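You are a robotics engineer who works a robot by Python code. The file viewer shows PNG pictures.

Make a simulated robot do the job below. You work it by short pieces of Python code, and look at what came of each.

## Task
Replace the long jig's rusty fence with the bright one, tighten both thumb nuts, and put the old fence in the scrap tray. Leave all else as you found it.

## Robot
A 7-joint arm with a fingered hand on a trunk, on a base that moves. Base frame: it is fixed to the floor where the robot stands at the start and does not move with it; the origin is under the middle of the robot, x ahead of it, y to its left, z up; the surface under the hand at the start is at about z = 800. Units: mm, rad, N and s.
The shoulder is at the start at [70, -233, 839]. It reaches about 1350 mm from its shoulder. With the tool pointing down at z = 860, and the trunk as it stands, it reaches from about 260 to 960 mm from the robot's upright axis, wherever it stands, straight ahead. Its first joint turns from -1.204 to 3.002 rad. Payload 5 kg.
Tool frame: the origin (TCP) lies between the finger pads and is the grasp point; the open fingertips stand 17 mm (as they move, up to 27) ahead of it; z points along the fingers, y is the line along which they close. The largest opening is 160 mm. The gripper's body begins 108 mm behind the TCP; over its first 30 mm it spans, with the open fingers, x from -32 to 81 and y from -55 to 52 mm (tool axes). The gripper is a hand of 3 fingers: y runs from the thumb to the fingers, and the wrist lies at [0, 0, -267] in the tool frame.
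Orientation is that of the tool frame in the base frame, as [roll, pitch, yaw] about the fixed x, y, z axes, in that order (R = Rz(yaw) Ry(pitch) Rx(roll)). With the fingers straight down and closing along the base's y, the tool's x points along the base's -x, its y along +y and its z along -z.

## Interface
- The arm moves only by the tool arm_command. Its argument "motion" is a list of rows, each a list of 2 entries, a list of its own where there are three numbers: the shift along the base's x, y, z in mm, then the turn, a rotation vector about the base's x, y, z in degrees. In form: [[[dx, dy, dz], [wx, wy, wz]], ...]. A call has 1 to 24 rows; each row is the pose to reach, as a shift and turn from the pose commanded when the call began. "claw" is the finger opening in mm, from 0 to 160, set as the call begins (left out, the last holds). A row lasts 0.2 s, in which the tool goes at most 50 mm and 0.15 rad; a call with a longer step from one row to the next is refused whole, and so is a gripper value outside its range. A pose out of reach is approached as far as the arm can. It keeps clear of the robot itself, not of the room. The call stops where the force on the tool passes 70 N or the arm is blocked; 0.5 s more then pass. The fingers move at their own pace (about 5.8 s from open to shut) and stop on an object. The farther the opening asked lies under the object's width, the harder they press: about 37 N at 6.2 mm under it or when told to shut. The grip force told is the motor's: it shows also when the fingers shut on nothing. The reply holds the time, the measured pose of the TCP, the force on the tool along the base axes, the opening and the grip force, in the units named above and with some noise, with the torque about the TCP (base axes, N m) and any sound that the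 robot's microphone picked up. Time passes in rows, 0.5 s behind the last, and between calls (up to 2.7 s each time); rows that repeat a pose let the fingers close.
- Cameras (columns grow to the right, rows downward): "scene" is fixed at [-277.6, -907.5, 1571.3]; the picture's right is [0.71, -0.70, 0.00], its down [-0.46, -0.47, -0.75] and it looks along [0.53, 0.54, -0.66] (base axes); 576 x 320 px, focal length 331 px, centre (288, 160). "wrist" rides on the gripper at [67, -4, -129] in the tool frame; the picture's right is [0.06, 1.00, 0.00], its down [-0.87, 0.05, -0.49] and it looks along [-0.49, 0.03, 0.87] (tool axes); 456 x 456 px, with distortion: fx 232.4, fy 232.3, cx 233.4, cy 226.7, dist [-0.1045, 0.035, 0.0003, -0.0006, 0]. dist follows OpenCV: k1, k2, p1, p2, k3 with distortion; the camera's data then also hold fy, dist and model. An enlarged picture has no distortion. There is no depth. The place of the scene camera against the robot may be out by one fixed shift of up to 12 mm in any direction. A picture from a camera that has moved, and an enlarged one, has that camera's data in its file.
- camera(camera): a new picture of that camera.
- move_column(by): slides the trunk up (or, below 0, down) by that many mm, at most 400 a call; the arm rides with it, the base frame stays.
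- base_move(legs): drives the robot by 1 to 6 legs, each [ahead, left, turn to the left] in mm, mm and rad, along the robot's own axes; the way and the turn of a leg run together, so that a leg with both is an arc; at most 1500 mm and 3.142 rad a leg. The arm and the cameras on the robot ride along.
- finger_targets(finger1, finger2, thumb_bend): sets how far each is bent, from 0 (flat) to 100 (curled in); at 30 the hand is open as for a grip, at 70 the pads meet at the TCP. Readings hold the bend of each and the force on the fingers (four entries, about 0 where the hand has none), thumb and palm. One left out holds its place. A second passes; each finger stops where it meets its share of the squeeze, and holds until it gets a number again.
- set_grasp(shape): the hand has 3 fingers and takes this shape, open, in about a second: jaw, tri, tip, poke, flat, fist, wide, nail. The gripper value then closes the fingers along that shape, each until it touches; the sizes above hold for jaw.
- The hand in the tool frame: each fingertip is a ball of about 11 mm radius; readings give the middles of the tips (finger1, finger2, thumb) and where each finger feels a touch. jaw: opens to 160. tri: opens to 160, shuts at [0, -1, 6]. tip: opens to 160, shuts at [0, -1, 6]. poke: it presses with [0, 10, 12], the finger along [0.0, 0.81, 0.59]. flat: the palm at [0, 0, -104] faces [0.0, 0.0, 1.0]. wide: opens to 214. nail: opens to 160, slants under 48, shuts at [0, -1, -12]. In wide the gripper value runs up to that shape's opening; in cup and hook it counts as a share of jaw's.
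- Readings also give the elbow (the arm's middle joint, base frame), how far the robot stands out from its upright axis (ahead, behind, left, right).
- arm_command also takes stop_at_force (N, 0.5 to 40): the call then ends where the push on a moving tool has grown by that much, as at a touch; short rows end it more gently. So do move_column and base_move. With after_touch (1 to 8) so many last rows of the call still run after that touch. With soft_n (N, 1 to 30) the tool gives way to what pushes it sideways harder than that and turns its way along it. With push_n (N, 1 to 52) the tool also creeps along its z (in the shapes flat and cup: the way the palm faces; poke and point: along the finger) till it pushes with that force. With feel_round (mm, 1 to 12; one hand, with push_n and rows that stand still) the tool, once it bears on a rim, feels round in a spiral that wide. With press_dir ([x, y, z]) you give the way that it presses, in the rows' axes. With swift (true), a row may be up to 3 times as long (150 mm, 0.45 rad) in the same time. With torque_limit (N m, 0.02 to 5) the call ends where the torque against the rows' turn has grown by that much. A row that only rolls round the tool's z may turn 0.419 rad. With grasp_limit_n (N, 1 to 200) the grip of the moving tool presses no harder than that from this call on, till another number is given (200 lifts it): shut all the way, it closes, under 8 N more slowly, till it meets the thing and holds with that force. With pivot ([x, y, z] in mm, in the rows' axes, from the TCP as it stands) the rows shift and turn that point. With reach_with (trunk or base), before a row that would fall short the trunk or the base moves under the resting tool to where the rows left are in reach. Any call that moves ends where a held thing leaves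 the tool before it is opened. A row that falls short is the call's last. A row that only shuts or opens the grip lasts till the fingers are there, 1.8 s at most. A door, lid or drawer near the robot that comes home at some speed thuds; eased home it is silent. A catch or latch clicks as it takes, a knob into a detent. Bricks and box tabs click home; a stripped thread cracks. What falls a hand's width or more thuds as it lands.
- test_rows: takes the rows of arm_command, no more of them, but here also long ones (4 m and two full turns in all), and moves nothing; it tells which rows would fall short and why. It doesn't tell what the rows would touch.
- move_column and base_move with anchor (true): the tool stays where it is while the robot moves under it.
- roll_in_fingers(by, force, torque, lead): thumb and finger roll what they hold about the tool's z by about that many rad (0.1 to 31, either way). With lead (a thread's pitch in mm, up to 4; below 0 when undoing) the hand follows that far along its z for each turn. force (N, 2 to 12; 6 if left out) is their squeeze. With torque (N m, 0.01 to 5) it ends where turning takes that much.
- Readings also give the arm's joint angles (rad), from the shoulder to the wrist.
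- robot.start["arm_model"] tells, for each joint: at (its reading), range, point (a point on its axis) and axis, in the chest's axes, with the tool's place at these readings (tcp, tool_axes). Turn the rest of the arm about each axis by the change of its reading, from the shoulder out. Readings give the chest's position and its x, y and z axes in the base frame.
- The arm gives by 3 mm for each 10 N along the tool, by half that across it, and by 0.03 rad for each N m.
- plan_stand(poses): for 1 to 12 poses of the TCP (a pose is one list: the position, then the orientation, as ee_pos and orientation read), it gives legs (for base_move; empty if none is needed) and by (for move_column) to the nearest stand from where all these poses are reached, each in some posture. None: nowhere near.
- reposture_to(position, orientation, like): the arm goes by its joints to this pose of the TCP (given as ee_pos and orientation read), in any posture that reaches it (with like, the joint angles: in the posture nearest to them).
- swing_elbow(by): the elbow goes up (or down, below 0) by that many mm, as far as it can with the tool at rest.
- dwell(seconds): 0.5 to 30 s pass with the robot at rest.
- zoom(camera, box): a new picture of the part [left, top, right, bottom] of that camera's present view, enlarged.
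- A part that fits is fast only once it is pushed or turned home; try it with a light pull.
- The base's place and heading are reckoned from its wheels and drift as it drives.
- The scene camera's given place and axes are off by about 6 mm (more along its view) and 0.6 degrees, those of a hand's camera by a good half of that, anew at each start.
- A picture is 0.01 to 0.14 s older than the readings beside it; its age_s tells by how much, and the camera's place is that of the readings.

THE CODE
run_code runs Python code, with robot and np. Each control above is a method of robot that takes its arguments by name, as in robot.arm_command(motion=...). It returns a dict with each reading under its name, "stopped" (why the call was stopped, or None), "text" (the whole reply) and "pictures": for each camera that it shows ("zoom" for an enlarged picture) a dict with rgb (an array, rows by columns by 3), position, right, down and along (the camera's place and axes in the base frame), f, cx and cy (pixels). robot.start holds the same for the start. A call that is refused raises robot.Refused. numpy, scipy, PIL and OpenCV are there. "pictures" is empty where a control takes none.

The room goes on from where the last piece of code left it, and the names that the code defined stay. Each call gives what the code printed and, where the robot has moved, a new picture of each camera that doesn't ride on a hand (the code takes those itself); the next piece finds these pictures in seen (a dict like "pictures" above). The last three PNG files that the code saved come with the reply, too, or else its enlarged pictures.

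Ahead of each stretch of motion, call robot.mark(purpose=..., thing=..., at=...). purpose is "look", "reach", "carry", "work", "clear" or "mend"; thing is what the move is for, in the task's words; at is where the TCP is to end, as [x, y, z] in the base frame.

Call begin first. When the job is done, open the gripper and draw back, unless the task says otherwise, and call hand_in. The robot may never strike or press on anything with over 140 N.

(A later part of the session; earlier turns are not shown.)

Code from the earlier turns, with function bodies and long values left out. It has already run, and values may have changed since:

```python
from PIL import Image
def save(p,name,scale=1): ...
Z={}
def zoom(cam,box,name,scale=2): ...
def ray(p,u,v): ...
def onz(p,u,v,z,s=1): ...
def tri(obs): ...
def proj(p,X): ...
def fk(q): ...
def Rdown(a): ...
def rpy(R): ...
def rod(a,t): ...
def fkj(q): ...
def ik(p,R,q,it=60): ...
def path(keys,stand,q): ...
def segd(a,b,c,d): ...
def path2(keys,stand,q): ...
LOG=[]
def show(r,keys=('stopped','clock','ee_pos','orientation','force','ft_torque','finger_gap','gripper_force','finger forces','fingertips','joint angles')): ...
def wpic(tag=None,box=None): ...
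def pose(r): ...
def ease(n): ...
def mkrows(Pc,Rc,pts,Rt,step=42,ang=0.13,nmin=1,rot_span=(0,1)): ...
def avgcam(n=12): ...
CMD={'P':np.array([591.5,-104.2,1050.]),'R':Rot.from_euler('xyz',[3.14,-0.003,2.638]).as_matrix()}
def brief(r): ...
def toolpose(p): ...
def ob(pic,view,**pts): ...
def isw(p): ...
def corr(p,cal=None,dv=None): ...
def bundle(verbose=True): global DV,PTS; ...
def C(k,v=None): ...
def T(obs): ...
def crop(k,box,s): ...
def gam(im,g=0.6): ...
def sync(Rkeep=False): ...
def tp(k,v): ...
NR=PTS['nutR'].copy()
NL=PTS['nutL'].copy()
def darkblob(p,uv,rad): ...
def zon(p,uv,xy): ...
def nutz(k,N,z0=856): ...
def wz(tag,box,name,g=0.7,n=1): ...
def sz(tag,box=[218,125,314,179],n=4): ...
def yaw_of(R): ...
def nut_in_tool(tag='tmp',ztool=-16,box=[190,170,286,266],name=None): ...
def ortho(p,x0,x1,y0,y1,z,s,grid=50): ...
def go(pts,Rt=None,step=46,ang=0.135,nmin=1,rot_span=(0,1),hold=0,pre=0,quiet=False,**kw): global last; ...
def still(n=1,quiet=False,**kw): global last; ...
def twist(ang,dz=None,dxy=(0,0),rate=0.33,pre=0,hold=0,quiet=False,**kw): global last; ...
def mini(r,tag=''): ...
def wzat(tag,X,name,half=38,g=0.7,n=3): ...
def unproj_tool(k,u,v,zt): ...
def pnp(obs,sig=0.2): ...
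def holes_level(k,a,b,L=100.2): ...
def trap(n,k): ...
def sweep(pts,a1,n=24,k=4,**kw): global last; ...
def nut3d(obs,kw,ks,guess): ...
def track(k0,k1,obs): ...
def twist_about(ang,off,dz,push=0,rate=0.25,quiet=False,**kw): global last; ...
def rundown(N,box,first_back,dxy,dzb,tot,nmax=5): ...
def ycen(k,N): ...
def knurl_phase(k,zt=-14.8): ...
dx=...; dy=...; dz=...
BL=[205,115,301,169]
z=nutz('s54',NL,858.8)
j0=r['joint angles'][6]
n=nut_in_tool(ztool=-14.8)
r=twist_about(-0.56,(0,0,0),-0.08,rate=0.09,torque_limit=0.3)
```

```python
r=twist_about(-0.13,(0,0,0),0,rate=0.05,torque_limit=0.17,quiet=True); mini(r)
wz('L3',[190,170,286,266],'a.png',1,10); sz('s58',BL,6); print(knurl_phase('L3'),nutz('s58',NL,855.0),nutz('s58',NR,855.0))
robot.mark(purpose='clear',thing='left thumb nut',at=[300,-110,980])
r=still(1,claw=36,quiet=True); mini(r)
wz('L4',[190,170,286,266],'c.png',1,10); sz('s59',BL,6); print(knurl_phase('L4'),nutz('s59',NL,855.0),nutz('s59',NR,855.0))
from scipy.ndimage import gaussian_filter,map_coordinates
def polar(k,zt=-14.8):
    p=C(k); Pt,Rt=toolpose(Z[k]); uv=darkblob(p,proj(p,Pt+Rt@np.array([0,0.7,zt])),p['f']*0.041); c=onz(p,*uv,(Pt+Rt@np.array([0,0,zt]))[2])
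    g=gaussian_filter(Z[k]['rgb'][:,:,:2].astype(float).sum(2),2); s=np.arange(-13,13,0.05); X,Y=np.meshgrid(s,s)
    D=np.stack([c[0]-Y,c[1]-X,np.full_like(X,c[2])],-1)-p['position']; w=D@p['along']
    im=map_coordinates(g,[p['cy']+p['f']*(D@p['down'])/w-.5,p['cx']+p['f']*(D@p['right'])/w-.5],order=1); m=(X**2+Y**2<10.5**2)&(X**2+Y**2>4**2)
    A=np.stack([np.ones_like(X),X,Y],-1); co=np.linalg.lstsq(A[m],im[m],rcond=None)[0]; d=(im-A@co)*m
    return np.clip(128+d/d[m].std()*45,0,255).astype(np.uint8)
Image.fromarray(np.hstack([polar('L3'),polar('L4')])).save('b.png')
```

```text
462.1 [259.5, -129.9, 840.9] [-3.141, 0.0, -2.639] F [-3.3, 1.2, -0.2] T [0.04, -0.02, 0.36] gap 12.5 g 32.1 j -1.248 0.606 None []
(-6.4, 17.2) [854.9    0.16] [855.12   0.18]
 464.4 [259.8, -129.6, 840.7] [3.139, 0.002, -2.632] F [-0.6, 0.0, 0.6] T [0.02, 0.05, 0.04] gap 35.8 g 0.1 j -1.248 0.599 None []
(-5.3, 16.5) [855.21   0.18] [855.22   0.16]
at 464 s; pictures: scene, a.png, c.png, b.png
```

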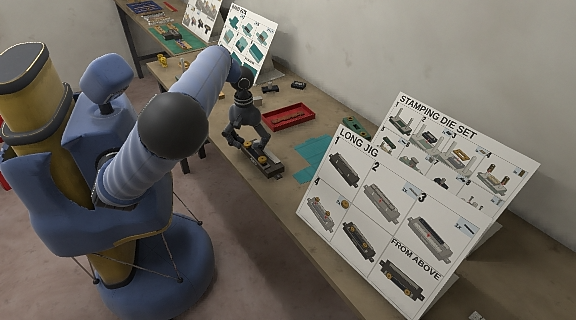

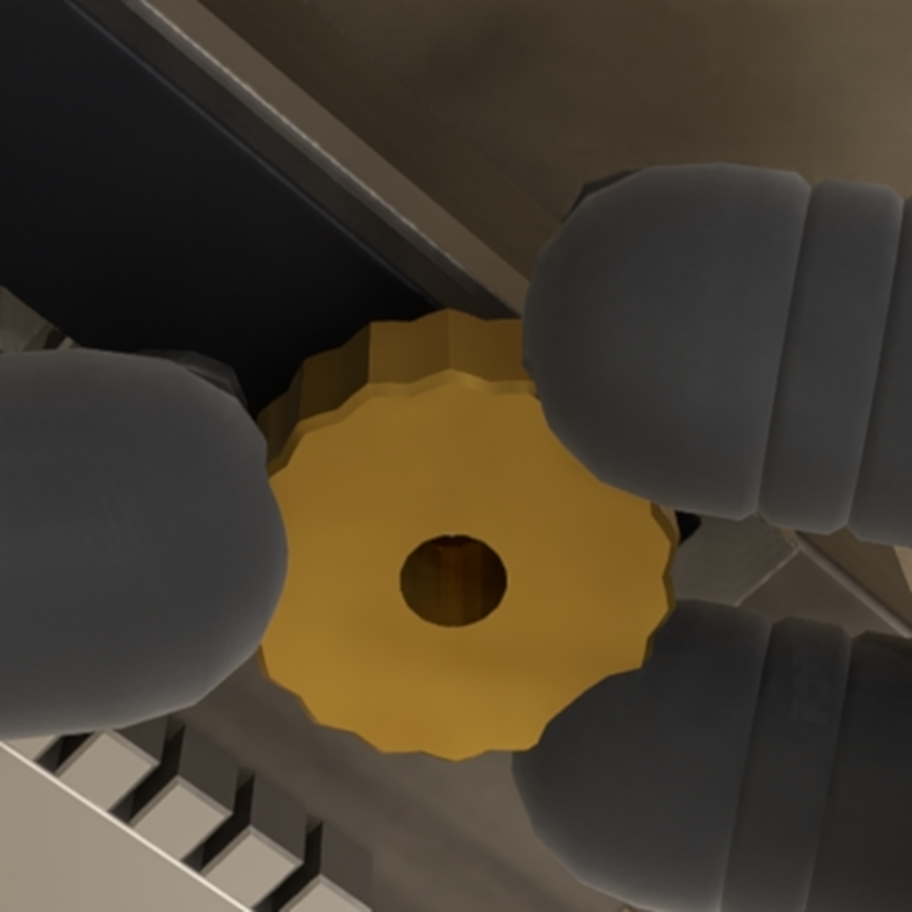

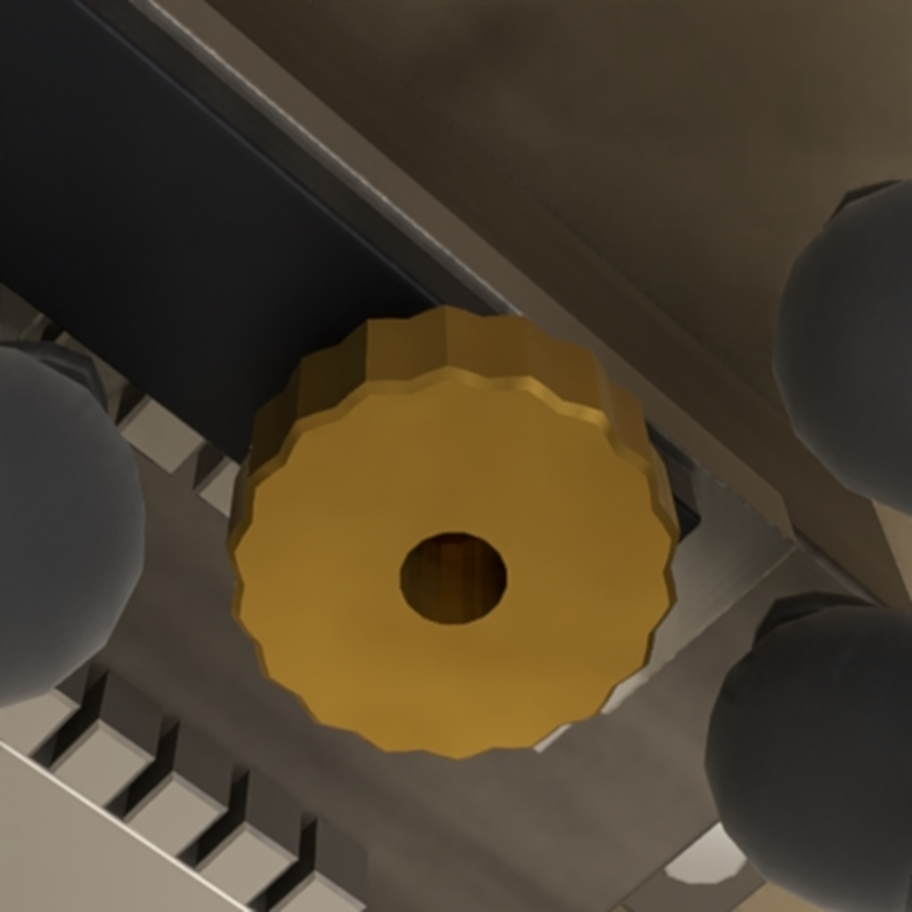

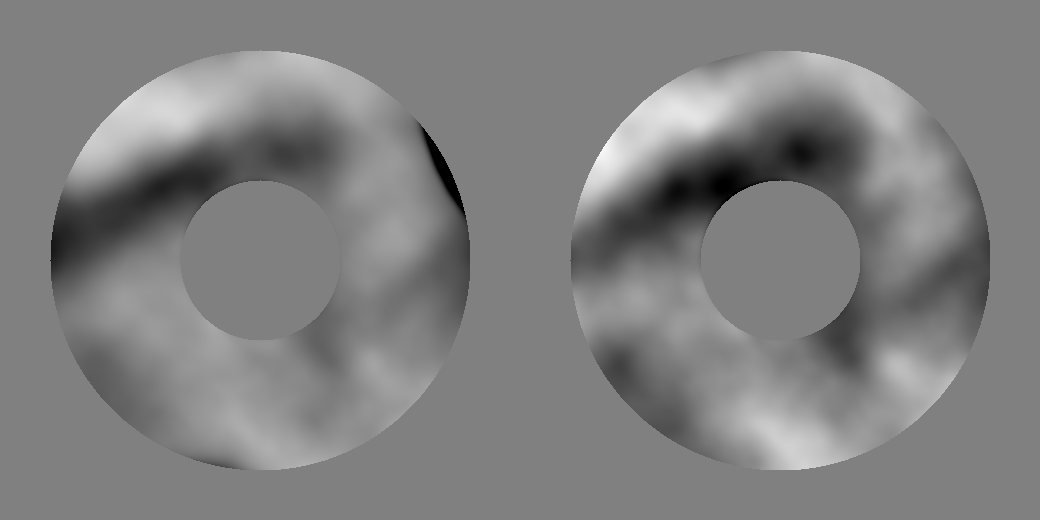

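```python
sync(); P=CMD['P'].copy()
robot.mark(purpose='clear',thing='long jig',at=[300,-120,1010])
r=go([[P[0],P[1],930],[300,-120,1010]],step=36,claw=90)
save(wpic('wend'),'a.png',2)
save(sz('send',[218,130,314,184]),'b.png',2)
save(sz('send2',[180,70,380,190]),'c.png',2)
print(nutz('jig1',NR,855),nutz('send',NR,855),nutz('jig1',NL,855),nutz('send',NL,855))
print([l for t in LOG for l in t.split('\n') if any(w in l.lower() for w in('sound','heard','thud','crack','click'))])
```

```text
clock: 466.3; ee_pos: [298.2, -120.8, 1010.1]; orientation: [-3.14, -0.002, -2.65]; force: [-0.3, 0.2, -0.1]; ft_torque: [0.0, -0.01, -0.01]; finger_gap: 89.6; gripper_force: 0.0; bend: [48.0, 47.0, 48.0]; finger forces: [0.1, 0.0, 0.1, 0.1, 0.0, 0.0]; fingertips: [[15.6, 54.9, 6.9], [-15.2, 55.7, 6.4], [0.0, -57.9, 4.4]]; joint angles: [2.875, 0.456, -2.112, 1.953, -1.332, 1.089, 0.298]; joints allow a turn about the tool's z of: [2.618, -3.316]
[855.3    0.16] [855.23   0.16] [855.29   0.18] [855.18   0.13]
[]
at 466 s; pictures: scene, a.png, b.png, c.png
```

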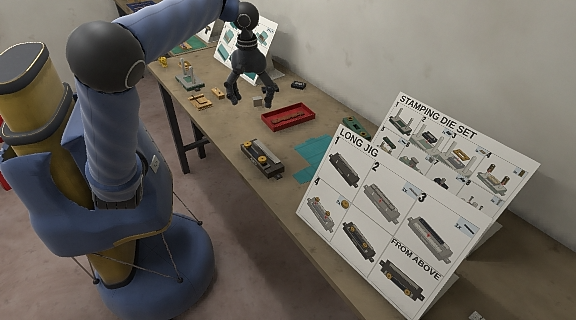

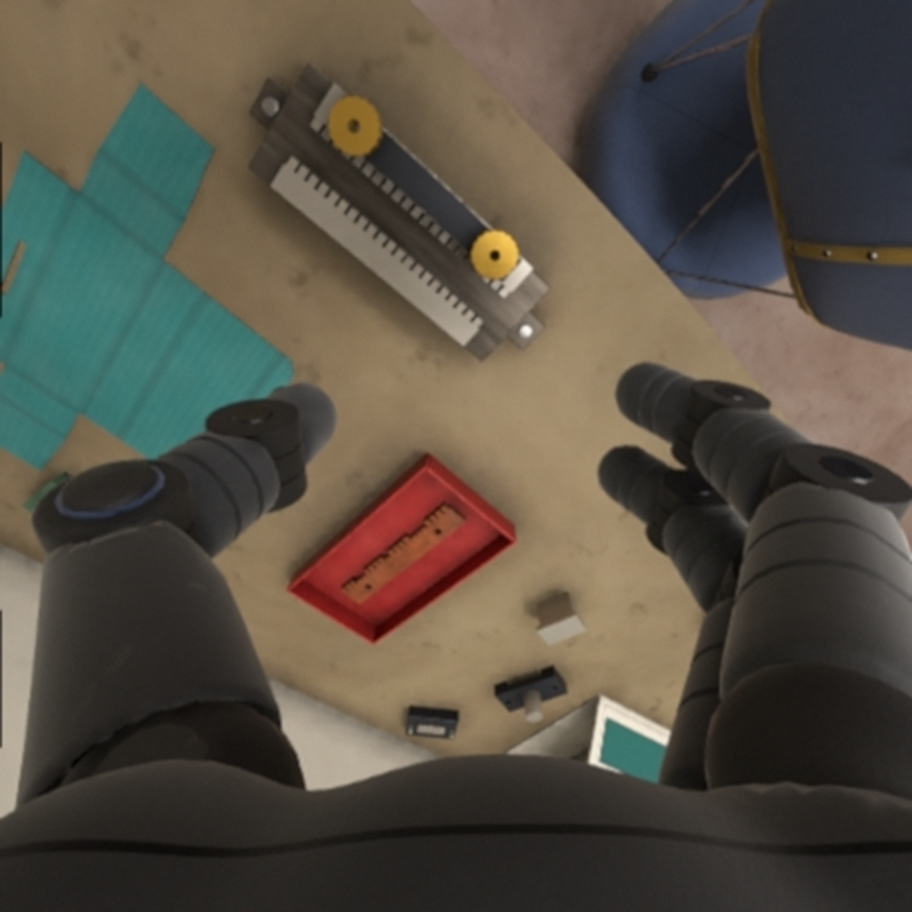

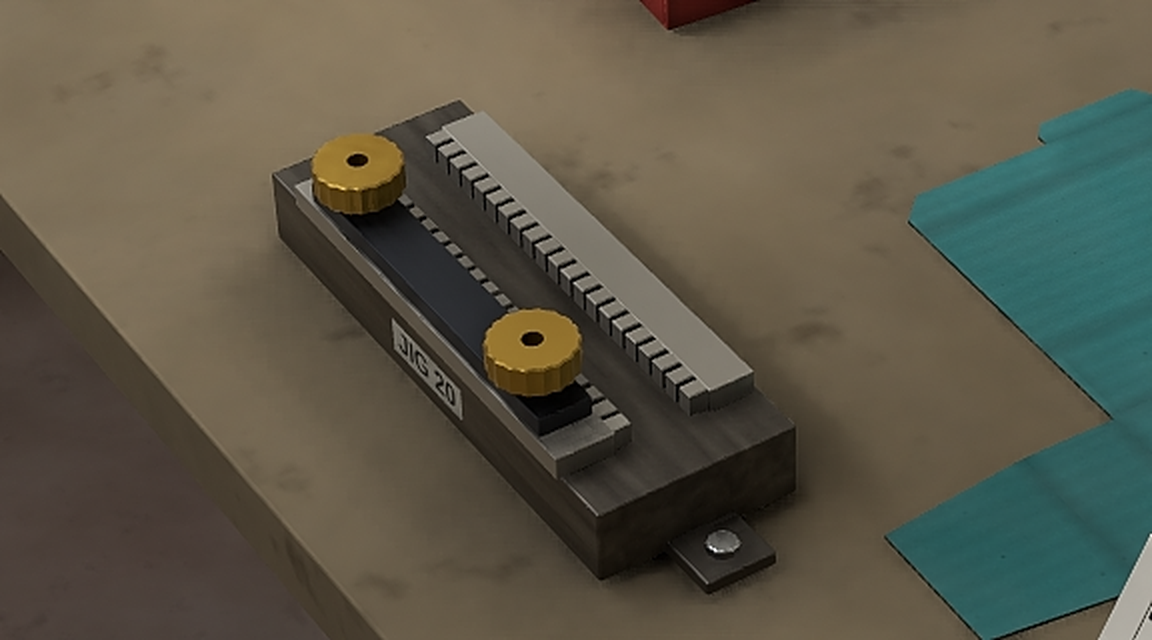

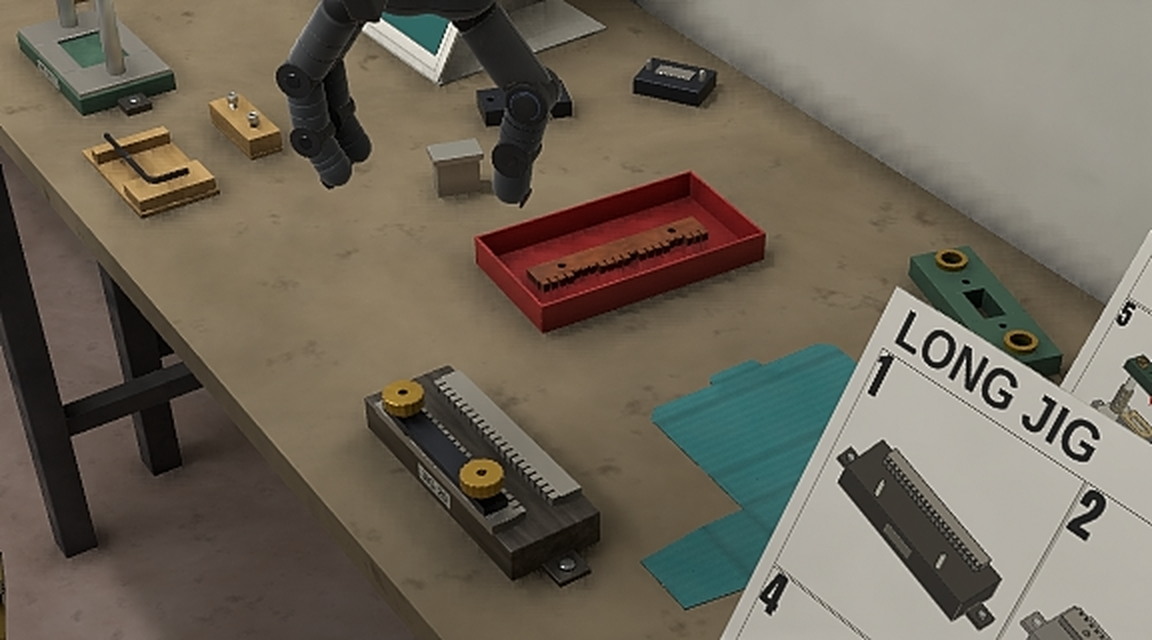

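Request:
hand_in()

```text
Handed in.
```

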